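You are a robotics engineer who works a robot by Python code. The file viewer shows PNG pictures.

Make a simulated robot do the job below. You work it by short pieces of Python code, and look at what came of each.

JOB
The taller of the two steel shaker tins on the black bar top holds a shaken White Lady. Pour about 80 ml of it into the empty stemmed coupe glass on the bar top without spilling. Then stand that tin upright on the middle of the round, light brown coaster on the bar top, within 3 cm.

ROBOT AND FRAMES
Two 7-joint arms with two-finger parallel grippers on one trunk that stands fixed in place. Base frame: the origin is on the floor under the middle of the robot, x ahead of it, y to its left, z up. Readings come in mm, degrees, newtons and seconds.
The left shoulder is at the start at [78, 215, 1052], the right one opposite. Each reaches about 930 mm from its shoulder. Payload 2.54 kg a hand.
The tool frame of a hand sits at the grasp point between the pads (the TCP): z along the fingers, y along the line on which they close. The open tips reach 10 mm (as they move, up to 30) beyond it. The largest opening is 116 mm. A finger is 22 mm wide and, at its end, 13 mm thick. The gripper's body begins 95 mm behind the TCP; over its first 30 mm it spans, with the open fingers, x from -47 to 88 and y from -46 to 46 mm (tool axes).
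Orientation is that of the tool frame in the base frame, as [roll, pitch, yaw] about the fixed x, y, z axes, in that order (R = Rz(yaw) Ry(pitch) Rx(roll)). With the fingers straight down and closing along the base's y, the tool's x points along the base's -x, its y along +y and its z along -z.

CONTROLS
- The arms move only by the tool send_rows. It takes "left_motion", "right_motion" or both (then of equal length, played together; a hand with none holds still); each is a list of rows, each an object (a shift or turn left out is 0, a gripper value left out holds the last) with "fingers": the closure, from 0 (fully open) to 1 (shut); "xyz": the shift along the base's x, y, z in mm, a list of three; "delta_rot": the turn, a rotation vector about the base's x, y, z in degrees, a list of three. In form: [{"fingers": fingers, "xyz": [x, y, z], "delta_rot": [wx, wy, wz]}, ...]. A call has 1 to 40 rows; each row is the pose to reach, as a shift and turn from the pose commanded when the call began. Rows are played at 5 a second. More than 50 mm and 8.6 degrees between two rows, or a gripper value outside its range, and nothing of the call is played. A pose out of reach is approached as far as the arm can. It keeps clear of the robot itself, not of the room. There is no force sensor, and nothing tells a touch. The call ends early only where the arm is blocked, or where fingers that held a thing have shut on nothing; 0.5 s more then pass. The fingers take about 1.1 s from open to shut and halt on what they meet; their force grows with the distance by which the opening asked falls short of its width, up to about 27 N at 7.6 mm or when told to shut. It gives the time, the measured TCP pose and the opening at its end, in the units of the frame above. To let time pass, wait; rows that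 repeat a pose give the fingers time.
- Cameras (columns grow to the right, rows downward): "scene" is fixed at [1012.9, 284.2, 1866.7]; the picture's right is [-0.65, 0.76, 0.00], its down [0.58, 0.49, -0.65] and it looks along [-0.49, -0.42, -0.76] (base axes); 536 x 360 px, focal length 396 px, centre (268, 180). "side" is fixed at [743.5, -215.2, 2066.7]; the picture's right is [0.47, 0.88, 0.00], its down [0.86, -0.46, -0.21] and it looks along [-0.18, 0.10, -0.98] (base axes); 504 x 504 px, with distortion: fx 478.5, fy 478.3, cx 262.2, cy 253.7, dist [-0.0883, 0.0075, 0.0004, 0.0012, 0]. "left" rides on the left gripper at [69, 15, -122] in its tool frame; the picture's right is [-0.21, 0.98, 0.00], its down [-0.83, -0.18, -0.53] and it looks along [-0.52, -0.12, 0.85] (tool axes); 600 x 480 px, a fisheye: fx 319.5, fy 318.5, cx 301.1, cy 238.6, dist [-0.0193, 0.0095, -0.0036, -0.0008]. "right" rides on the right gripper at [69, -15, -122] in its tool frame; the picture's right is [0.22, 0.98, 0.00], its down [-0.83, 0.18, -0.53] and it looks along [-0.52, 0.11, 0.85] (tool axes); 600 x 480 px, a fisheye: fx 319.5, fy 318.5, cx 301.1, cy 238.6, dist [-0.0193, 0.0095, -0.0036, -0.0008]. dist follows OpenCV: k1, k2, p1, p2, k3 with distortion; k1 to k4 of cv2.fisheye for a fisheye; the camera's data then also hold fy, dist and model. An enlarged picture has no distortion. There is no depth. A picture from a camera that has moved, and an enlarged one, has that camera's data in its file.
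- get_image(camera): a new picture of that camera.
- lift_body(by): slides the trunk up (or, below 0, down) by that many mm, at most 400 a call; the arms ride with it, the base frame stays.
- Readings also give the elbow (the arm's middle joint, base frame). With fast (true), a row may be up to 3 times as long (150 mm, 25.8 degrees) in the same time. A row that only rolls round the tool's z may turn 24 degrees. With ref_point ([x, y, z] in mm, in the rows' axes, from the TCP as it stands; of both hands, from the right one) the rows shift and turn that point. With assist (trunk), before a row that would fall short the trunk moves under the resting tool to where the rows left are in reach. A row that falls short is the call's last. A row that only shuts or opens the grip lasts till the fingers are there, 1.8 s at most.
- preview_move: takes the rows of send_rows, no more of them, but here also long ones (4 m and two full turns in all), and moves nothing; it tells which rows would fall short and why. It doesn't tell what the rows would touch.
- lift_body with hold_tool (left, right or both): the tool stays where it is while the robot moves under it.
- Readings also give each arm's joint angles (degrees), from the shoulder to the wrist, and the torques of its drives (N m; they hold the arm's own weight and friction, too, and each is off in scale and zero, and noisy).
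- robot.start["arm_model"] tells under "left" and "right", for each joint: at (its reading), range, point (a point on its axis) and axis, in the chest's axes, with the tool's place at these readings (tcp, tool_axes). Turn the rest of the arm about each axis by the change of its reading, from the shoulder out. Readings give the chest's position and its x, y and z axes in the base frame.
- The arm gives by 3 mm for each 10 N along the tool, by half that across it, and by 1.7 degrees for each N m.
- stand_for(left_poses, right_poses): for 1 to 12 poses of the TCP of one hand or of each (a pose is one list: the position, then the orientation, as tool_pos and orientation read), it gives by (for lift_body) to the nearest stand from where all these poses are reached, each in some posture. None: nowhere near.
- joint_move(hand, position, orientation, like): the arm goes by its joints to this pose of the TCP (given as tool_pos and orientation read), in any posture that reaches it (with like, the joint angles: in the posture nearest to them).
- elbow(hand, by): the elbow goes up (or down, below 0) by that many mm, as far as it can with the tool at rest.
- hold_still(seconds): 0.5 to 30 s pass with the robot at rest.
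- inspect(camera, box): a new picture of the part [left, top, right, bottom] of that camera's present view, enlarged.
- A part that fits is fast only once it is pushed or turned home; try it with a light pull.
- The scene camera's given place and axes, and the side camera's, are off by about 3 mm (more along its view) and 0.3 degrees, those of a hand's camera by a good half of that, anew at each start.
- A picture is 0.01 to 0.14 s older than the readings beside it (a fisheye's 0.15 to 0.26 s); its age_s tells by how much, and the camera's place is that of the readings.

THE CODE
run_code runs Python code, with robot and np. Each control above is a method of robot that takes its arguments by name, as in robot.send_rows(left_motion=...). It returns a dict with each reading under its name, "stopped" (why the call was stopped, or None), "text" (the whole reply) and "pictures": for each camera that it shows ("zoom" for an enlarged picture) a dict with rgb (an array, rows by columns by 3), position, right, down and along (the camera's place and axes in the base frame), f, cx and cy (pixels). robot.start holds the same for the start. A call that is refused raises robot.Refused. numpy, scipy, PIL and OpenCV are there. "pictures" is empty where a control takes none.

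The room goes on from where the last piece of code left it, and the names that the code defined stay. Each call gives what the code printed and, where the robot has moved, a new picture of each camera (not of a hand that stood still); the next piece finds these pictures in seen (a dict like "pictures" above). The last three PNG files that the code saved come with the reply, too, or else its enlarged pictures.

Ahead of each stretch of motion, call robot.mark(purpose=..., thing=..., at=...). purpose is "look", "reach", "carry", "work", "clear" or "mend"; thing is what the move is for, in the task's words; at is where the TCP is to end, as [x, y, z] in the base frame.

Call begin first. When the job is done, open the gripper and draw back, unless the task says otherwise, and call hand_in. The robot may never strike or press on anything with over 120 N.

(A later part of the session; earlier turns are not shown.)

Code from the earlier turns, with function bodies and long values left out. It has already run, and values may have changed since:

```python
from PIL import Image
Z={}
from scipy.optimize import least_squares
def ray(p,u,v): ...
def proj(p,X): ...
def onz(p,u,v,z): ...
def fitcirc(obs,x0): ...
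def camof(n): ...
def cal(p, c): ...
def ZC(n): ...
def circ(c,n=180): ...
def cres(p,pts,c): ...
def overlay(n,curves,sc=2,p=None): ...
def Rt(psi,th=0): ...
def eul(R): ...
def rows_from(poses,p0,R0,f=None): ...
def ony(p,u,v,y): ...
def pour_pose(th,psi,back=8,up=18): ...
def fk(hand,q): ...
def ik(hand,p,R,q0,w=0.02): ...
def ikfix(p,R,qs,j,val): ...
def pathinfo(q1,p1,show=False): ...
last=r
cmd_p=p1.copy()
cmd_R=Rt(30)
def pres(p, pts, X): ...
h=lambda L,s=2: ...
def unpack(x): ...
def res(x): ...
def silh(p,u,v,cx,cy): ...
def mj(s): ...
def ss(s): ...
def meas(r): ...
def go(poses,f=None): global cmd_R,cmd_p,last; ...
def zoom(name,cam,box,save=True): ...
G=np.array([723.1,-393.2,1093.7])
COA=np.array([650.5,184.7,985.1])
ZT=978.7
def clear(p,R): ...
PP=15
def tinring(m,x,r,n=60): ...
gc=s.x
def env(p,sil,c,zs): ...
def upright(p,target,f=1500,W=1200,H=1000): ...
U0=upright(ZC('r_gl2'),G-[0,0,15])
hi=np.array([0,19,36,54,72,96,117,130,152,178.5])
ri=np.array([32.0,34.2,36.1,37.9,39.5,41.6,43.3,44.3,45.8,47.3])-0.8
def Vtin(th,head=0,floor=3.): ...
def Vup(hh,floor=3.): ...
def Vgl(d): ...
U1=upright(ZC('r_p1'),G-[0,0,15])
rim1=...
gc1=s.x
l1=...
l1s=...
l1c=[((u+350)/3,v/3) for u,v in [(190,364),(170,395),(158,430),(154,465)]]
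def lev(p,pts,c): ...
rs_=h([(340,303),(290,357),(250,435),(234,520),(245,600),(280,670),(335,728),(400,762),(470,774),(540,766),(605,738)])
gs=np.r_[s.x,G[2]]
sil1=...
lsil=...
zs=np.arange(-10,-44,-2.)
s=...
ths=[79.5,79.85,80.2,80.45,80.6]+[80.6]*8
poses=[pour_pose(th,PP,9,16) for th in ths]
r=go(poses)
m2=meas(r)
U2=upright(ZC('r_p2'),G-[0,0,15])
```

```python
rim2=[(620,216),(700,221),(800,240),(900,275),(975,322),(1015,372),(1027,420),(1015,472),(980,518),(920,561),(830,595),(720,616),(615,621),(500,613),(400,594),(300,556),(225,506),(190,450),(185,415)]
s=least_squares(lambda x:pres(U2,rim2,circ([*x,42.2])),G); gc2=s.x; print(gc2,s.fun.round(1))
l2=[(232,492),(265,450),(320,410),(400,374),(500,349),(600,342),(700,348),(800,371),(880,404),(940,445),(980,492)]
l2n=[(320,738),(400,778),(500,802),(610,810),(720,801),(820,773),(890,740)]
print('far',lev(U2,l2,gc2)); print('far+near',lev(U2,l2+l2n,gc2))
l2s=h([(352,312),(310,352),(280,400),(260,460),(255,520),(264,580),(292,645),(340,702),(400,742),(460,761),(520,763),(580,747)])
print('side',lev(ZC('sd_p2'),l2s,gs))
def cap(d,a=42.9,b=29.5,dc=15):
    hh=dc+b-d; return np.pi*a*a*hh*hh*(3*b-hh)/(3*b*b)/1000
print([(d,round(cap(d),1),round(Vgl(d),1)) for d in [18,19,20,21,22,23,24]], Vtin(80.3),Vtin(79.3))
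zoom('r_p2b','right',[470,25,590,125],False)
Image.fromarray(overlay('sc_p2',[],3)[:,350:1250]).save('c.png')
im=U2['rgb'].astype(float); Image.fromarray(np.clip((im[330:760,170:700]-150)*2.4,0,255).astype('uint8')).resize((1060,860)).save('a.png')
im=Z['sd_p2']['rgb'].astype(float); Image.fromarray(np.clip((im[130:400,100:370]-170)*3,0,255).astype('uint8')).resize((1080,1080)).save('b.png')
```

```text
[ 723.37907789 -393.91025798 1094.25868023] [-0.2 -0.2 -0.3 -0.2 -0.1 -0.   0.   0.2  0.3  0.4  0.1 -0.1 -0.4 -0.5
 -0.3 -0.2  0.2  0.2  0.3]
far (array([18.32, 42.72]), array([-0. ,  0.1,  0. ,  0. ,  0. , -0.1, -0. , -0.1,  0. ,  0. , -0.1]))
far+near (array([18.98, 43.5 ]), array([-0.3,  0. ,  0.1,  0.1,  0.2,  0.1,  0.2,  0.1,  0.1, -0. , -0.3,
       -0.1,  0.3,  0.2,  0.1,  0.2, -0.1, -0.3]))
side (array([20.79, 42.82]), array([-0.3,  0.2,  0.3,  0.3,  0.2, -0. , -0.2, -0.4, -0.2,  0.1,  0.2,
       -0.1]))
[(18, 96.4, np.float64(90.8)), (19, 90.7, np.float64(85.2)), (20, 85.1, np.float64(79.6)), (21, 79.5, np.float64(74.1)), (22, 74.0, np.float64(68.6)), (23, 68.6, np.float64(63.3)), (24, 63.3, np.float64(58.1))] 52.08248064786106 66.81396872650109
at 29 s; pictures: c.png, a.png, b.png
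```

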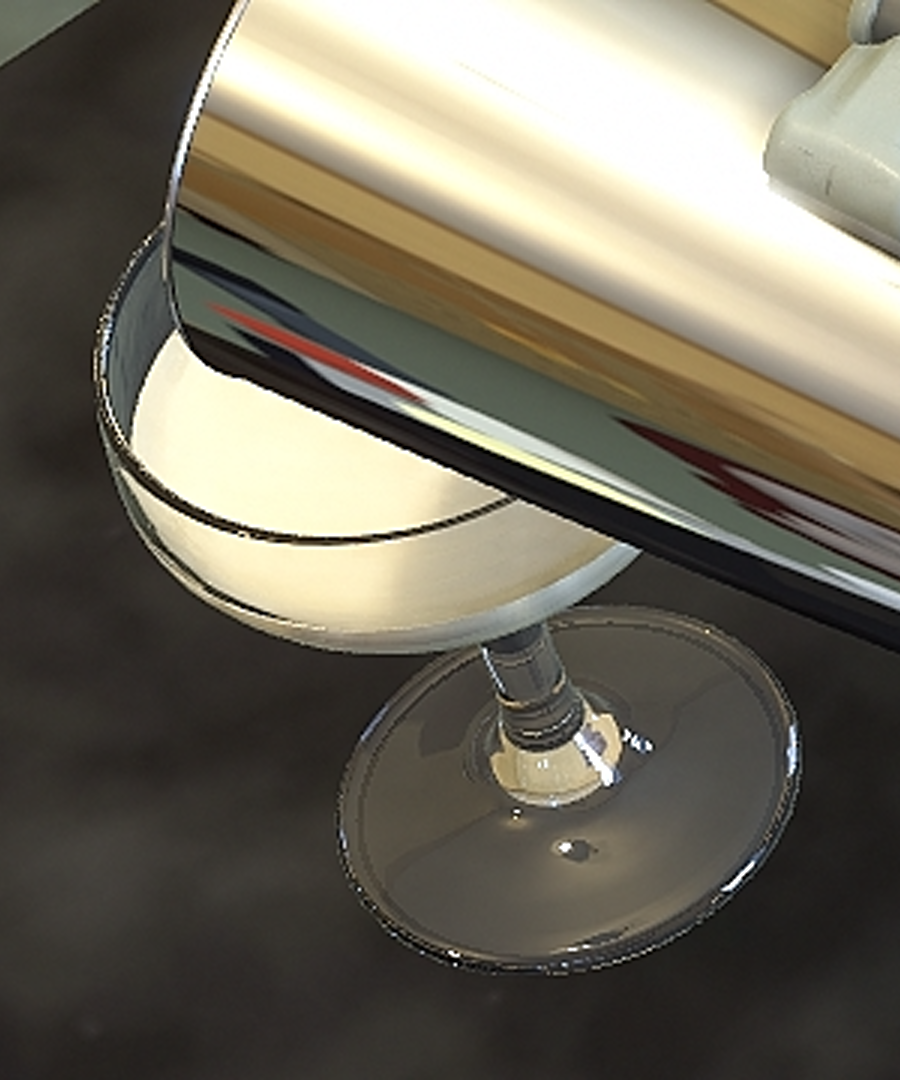

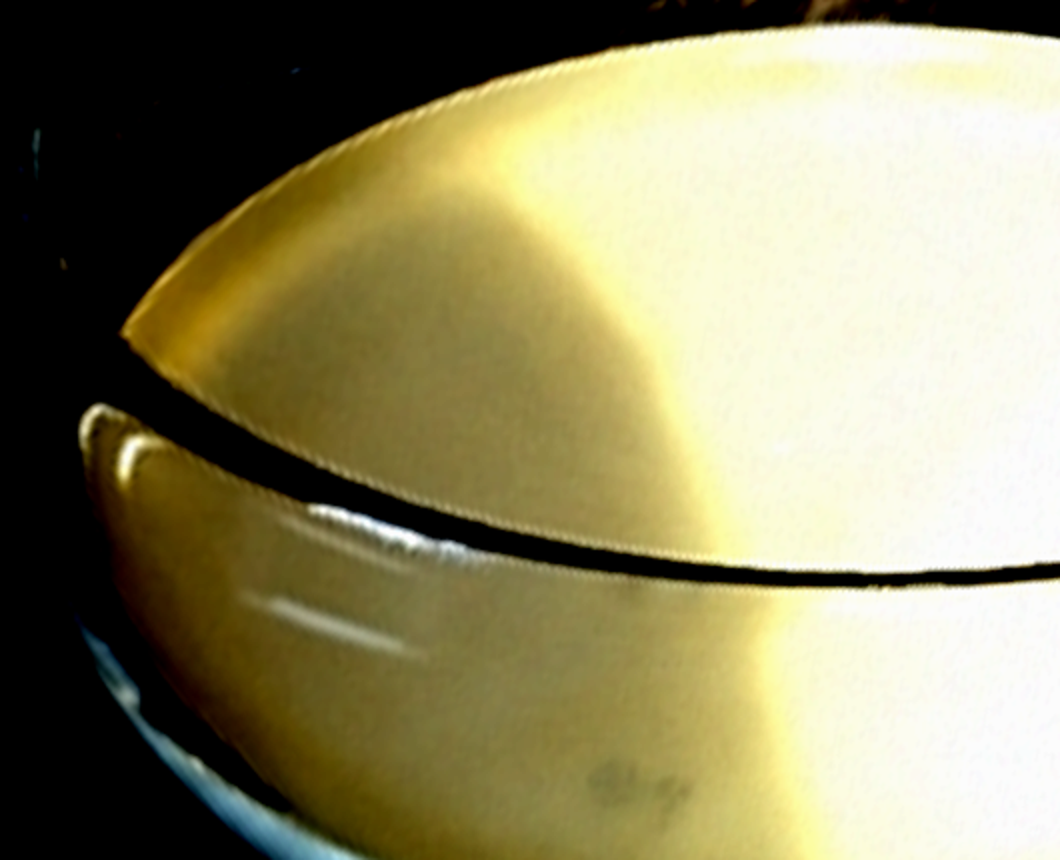

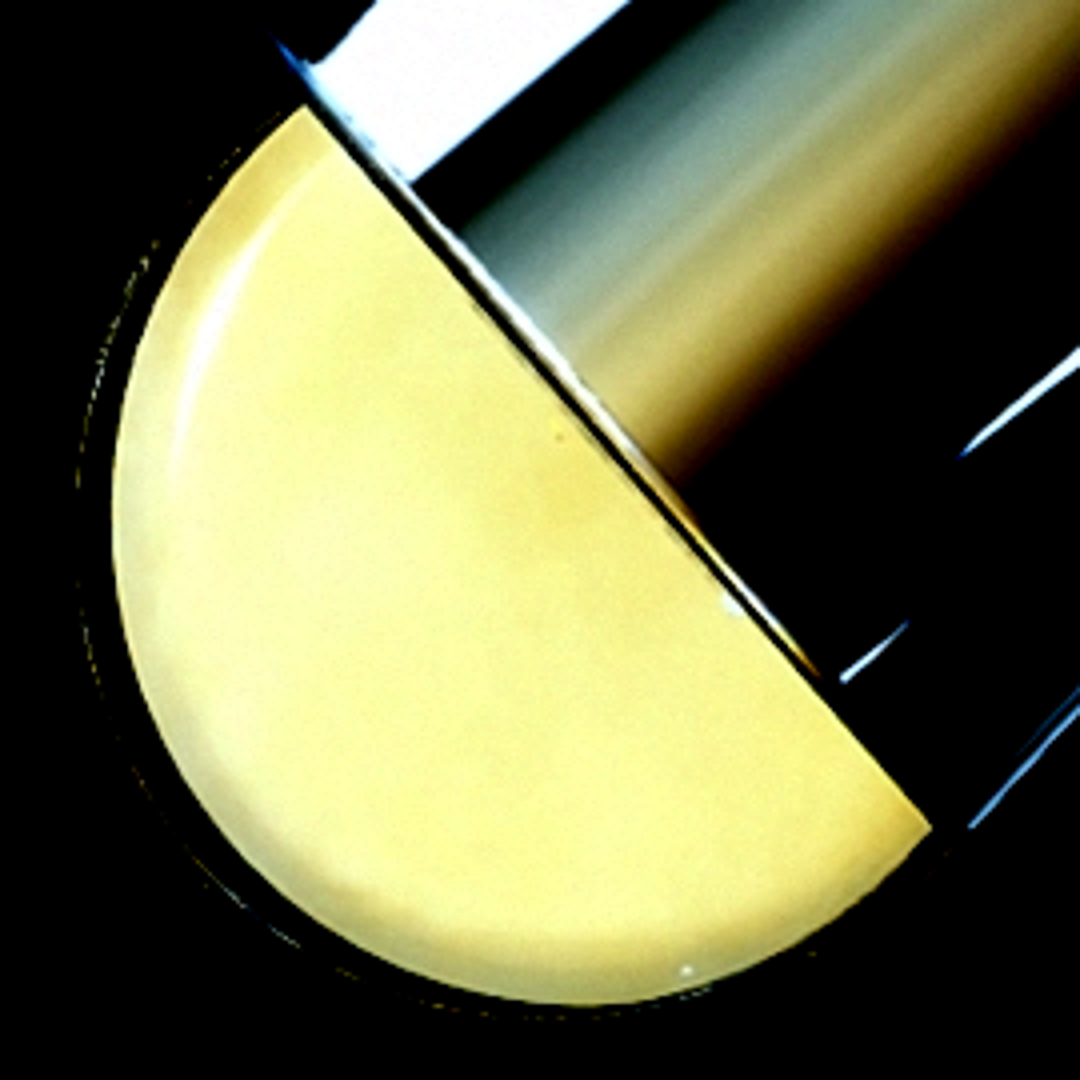

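```python
pc=ZC('r_g_co')
top=[(u-1200,v) for u,v in [(1232,325),(1245,360),(1290,387),(1360,398),(1450,393),(1550,373),(1640,339),(1700,297),(1260,265),(1340,210),(1450,169),(1580,148),(1680,157)]]
s=least_squares(lambda x:pres(pc,top,circ([*x,49.6])),COA); cc=s.x; print(cc,s.fun.round(1))
botc=[(u-1200,v) for u,v in [(1290,403),(1360,414),(1450,410),(1550,391),(1640,356),(1700,315)]]
s=least_squares(lambda x:pres(pc,botc,circ([cc[0],cc[1],cc[2]-x[0],50.0])),[5]); print('thick',s.x,s.fun.round(1))
PC=38
Tc=np.r_[COA[:2],0]-7.5*Rt(PC).as_matrix()[:,2]; Tc[2]=1090
poses=[pour_pose(th,PP,b,u) for th,b,u in [(79.5,9,16.3),(77,9,17.5),(73,9.5,21),(68,11,27)]]
pa=poses[-1][0]; N=22
for s in np.arange(1,N+1)/N:
    a=0.85*ss(s)+0.15*(1-(1-s)**2)
    x=min(s/0.65,1); th=68*(2*x**3-3*x**2+1)-5.5*N*0.65*(x**3-2*x**2+x)
    poses.append((np.r_[pa[:2]+(Tc-pa)[:2]*a,pa[2]+(Tc-pa)[2]*ss((s-0.45)/0.55)],Rt(PP+(PC-PP)*a,th)))
print([tuple(map(float,clear(*x))) for x in poses])
pv=robot.preview_move(right_motion=rows_from(poses,cmd_p,cmd_R))['text']; print(pv)
assert pv.startswith('every') and min(clear(*x)[1] for x in poses)>10
robot.mark(purpose='carry',thing='the taller shaker tin, to the middle of the coaster',at=[round(Tc[0]),round(Tc[1]),1075])
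r=go(poses)
```

```text
[650.67648245 182.02980181 986.16417899] [-0.2  0.1  0.2 -0.2 -0.5  0.1  0.6 -0.2  0.4 -0.  -0.3 -0.1  0. ]
thick [5.29199581] [ 0.8 -0.3 -0.6  0.1  0.4 -0.2]
[(113.8, 11.9), (107.2, 11.5), (98.4, 12.2), (89.3, 14.9), (82.4, 23.0), (75.8, 34.5), (69.9, 50.1), (65.0, 69.7), (61.1, 93.5), (58.4, 120.9), (56.9, 150.9), (56.4, 182.5), (56.8, 214.8), (57.8, 247.2), (58.1, 278.8), (57.0, 309.2), (54.5, 338.6), (50.7, 366.7), (45.8, 393.2), (40.6, 417.5), (35.4, 439.1), (30.6, 457.8), (26.3, 473.2), (22.9, 484.7), (20.6, 491.9), (19.8, 494.4)]
every row is in reach
t 34.4 stopped None pos [ 644.4  178.9 1090.1] err [-0.2 -1.2  0.1] roterr(tool) [0.2 0.  0. ] w 84.3 [96.9, 17.8, -91.3, 103.9, 5.8, -47.9, -88.8]
at 34 s; pictures: scene, right, side
```

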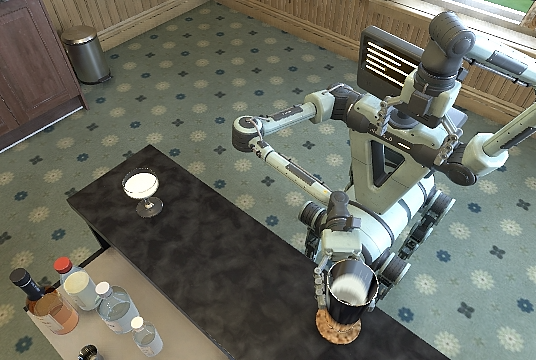

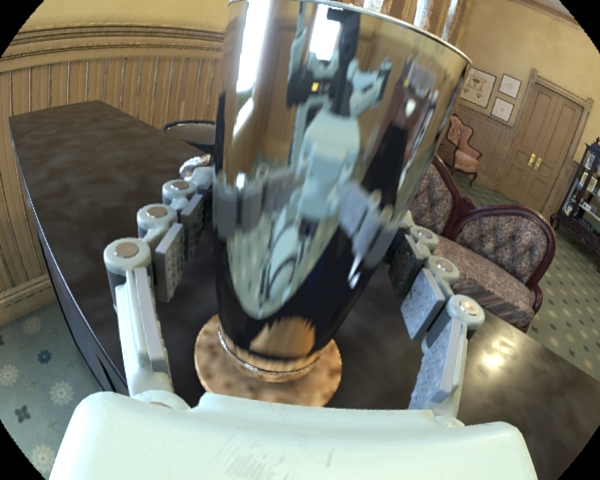

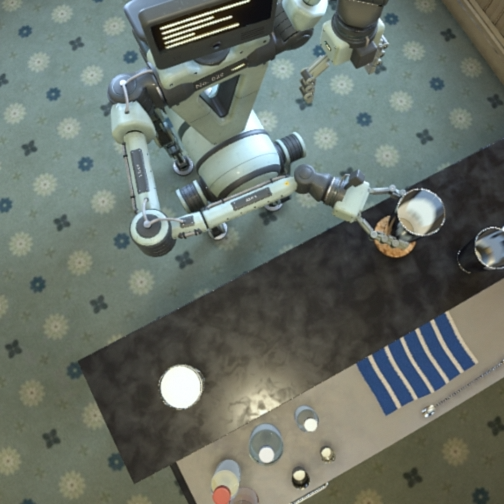

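```python
mc=meas(last)
zoom('r_c','right',[180,260,360,440],False)
zoom('sc_gl2','scene',[110,162,176,224],False)
zoom('sd_gl2','side',[110,310,260,460],False)
cv=[circ([*COA,49.6],60),tinring(mc,-78,34.2),tinring(mc,-91.7,32.2)]
Image.fromarray(overlay('r_c',cv)).save('a.png')
Image.fromarray(overlay('sc_gl2',[circ([*G,42.2],60),circ([*G[:2],G[2]-19,42.8],60)],3)[:,350:1250]).save('b.png')
Image.fromarray(overlay('sd_gl2',[])).save('c.png')
```

```text
at 34 s; pictures: a.png, b.png, c.png
```

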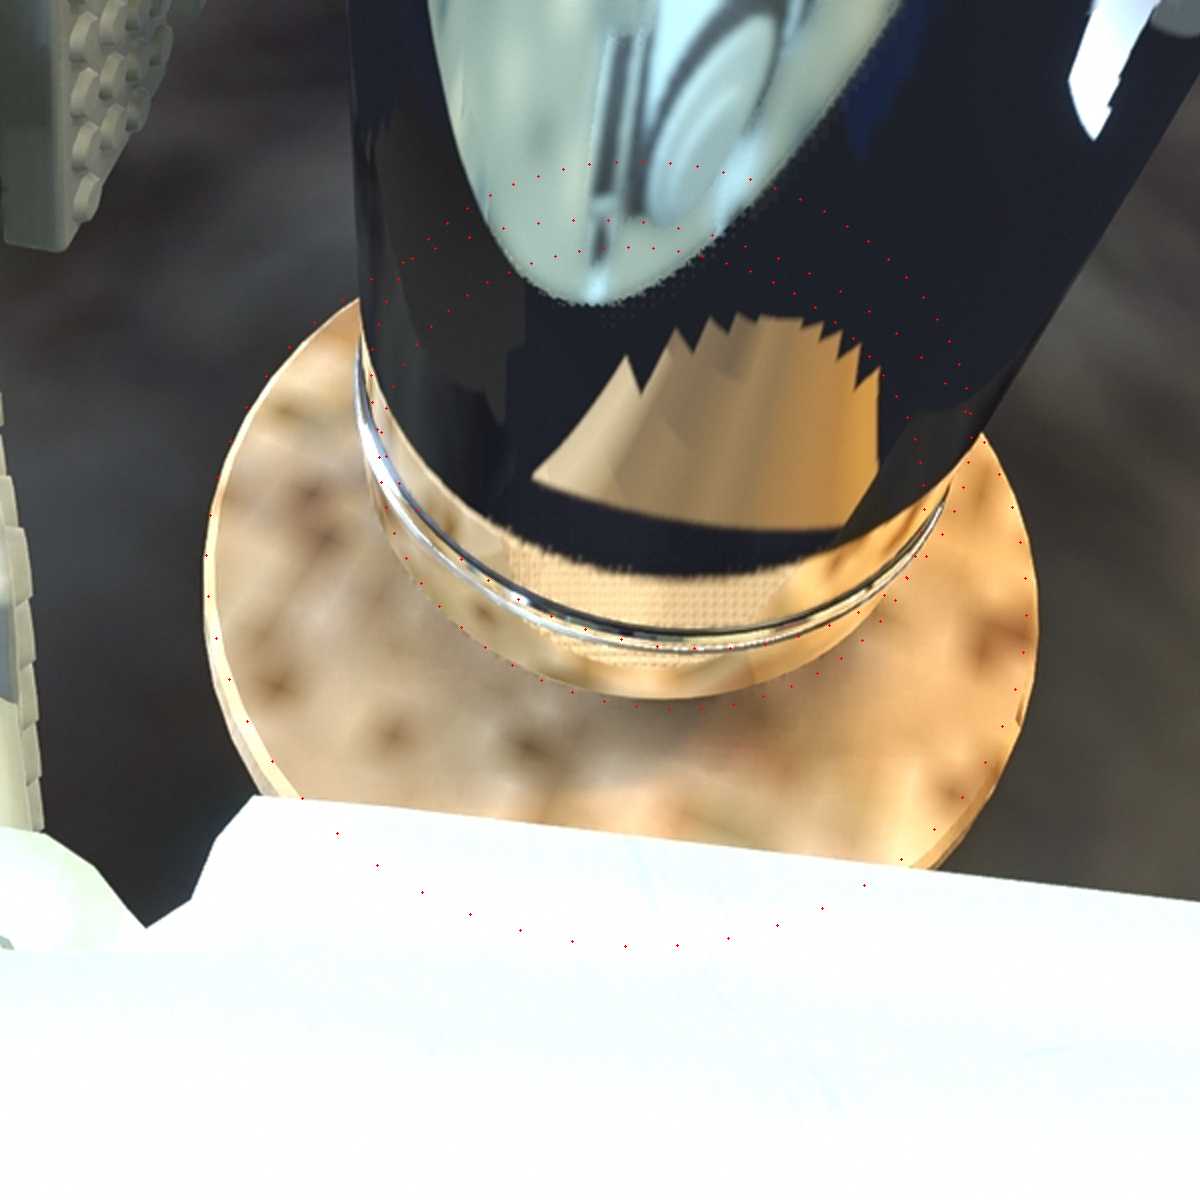

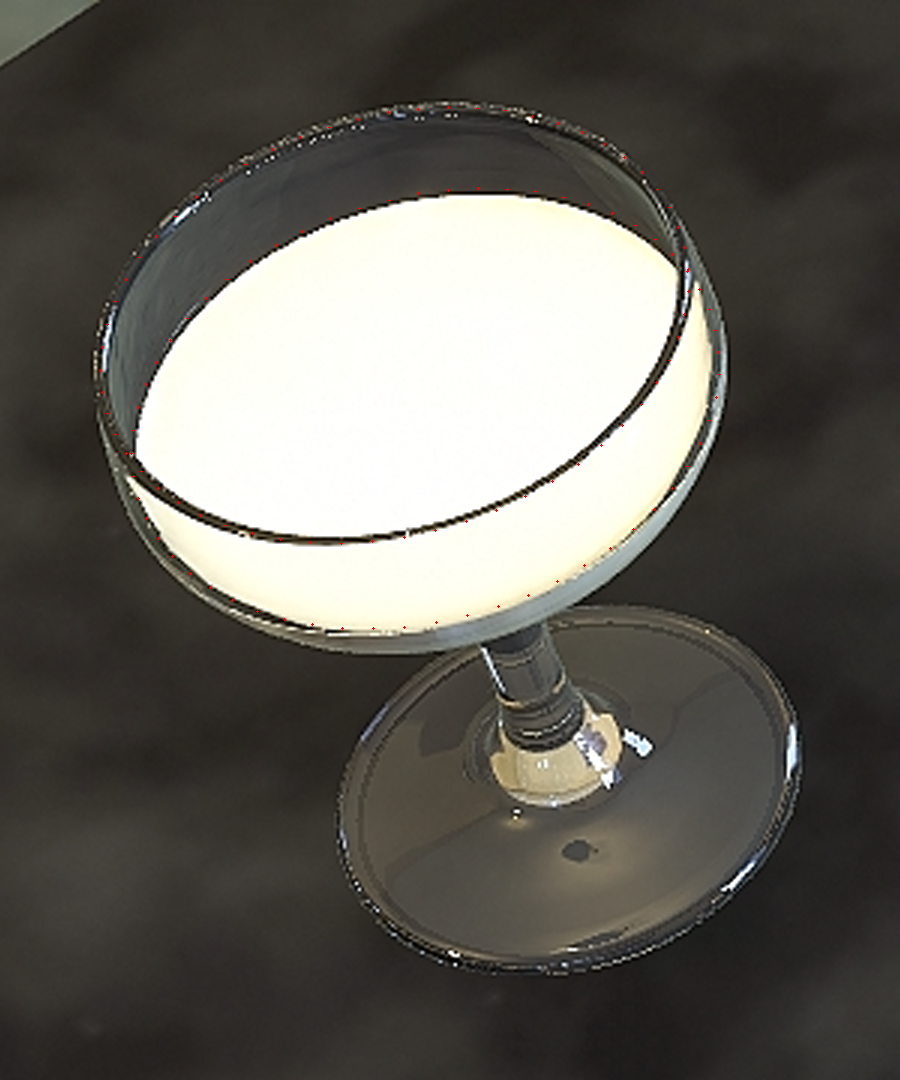

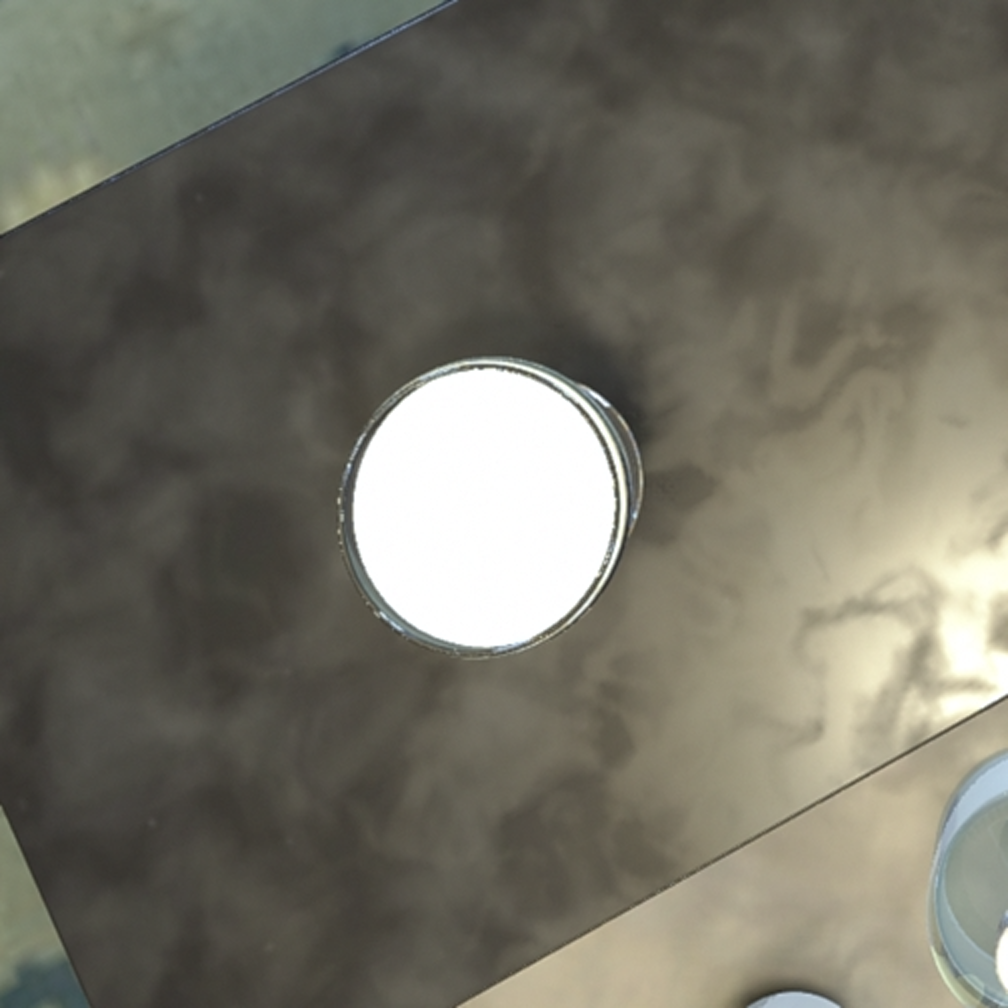

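```python
Td=Tc+[0.5,-0.5,0]; Td[2]=1075.2
robot.mark(purpose='carry',thing='the taller shaker tin, to the middle of the coaster',at=Td.round(0).tolist())
r=go([(Tc+(Td-Tc)*s,Rt(PC)) for s in [0.2,0.52,0.78,0.93,1.0]])
print(r['right_joint torques'])
assert r['stopped'] is None and abs(r['right_tool_pos'][2]-1076)<2.5
Tb=Td-130*Rt(PC).as_matrix()[:,2]+[0,0,15]
robot.mark(purpose='clear',thing='the taller shaker tin on the coaster',at=Tb.round(0).tolist())
r=go([(Td,Rt(PC))],0)
assert r['right_gripper_width']>110
poses=[(Td+(Tb-Td)*ss(s),Rt(PC)) for s in np.arange(1,9)/8]
pv=robot.preview_move(right_motion=rows_from(poses,cmd_p,cmd_R))['text']; print(pv); assert pv.startswith('every')
r=go(poses,0)
```

```text
t 35.5 stopped None pos [ 646.3  180.5 1076.2] err [1.2 0.9 1. ] roterr(tool) [0.1  0.09 0.03] w 84.3 [95.2, 17.7, -91.7, 103.9, 3.4, -48.0, -88.1]
[16.55, 0.18, 9.76, -0.78, -1.33, -0.13, 0.11]
t 36.5 stopped None pos [ 644.4  179.9 1074. ] err [-0.7  0.3 -1.2] roterr(tool) [-0.1   0.1   0.03] w 115.9 [94.9, 17.7, -91.8, 103.9, 3.1, -48.0, -88.0]
every row is in reach
t 38.7 stopped None pos [ 542.9   98.6 1089.3] err [ 0.3 -0.9 -0.9] roterr(tool) [-0.1   0.1   0.02] w 115.9 [98.6, 32.3, -90.9, 129.8, 6.8, -59.4, -87.8]
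at 39 s; pictures: scene, right, side
```

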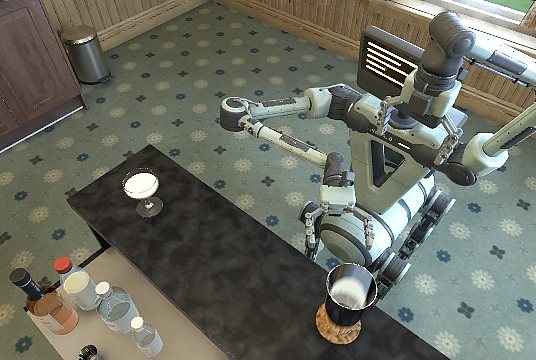

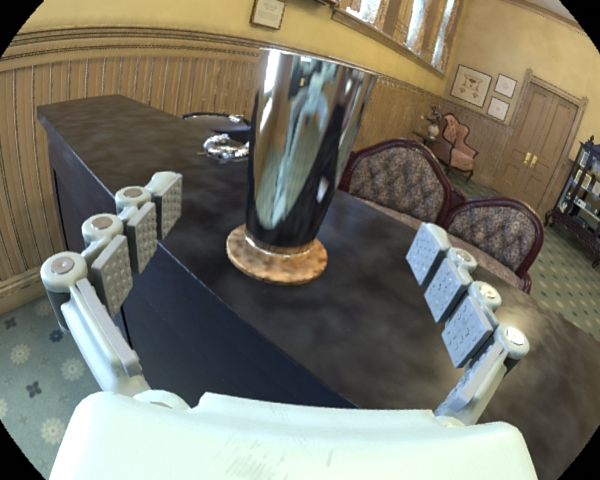

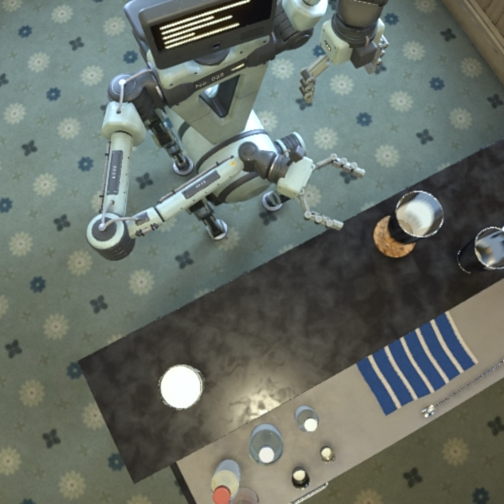

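```python
zoom('sd_f','side',[367,180,451,264],False); zoom('r_f','right',[215,180,340,305],False)
cv=[circ([*COA,49.6],60),circ([*COA[:2],COA[2]+13,34.2],60),circ([*COA[:2],COA[2]+177.5,47.4],60)]
Image.fromarray(overlay('sd_f',cv)).save('a.png'); Image.fromarray(overlay('r_f',cv,1)).save('b.png')
```

```text
at 39 s; pictures: a.png, b.png
```

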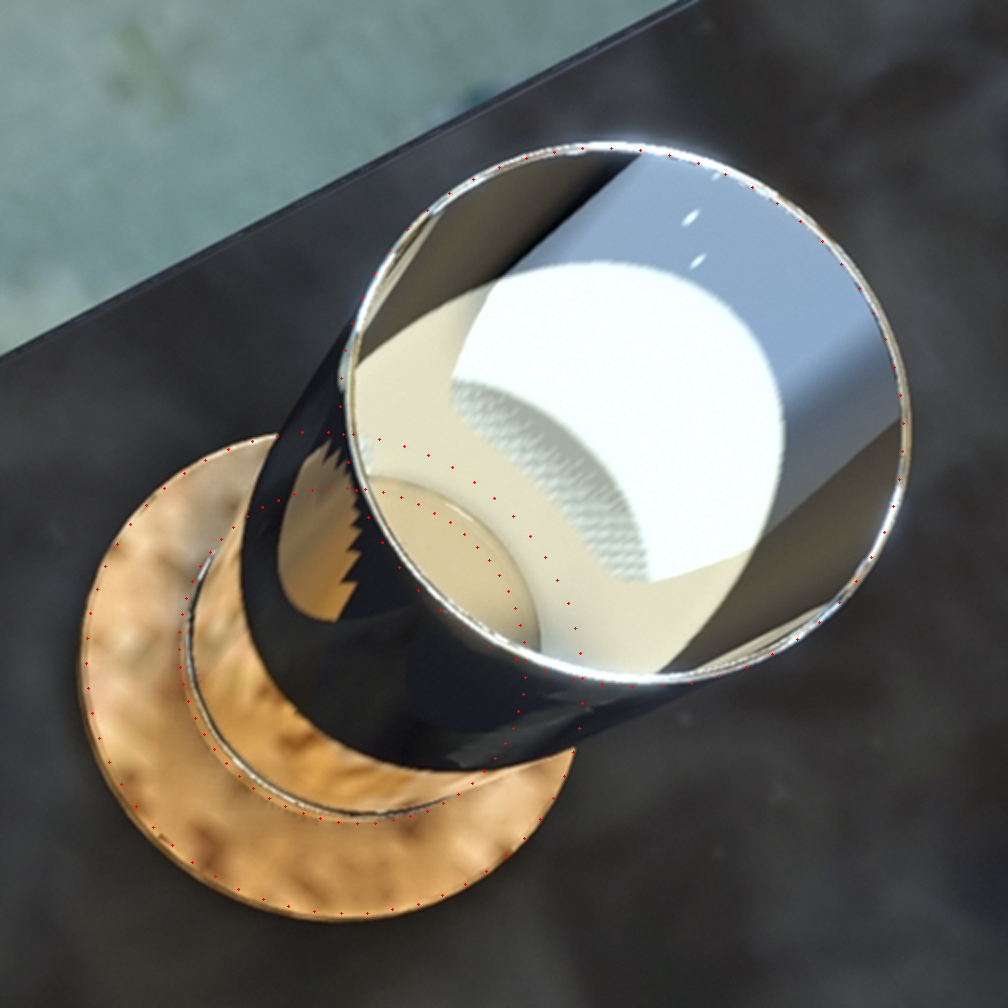

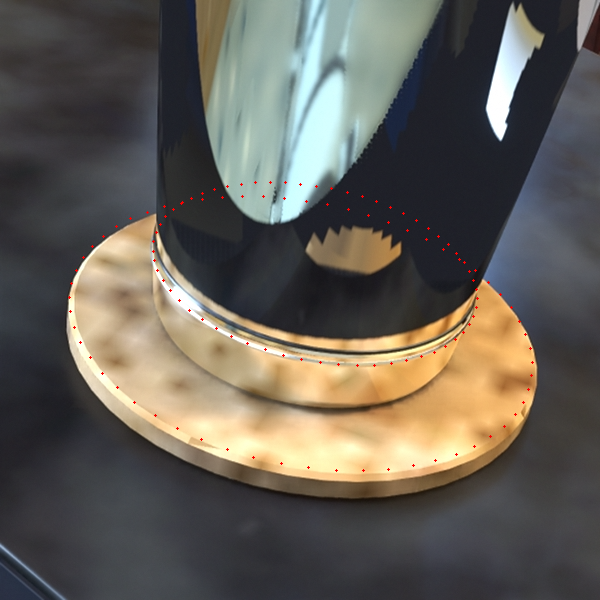

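```python
pf=ZC('sd_f')
rf=h([(610,146),(500,167),(410,235),(360,325),(351,410),(375,510),(440,600),(540,660),(650,681),(770,654),(860,580),(905,470),(900,370),(850,265),(750,183)])
s=least_squares(lambda x:pres(pf,rf,circ([*x,1156.6+5.3,47.2])),COA[:2]); c=s.x; print('axis',c,'off',np.linalg.norm(c-COA[:2]))
lf=h([(370,475),(410,481),(450,498),(490,528),(520,568),(537,610),(541,645)])
s=least_squares(lambda x:pres(pf,lf,circ([*c,ZT+5.3+x[0],np.interp(x[0],hi,ri)])),[20]); print('level',s.x,s.fun.round(1),'poured',Vup(41.85)-Vup(s.x[0]))
```

```text
axis [650.53736084 186.38811998] off 1.688533353906345
level [22.04837217] [ 0.1  0.2  0.1  0.1 -0.1 -0.1 -0.3] poured 75.5219338846087
at 39 s; pictures: none, as the robot has not moved
```

Request:
hand_in()

```text
Handed in.
```

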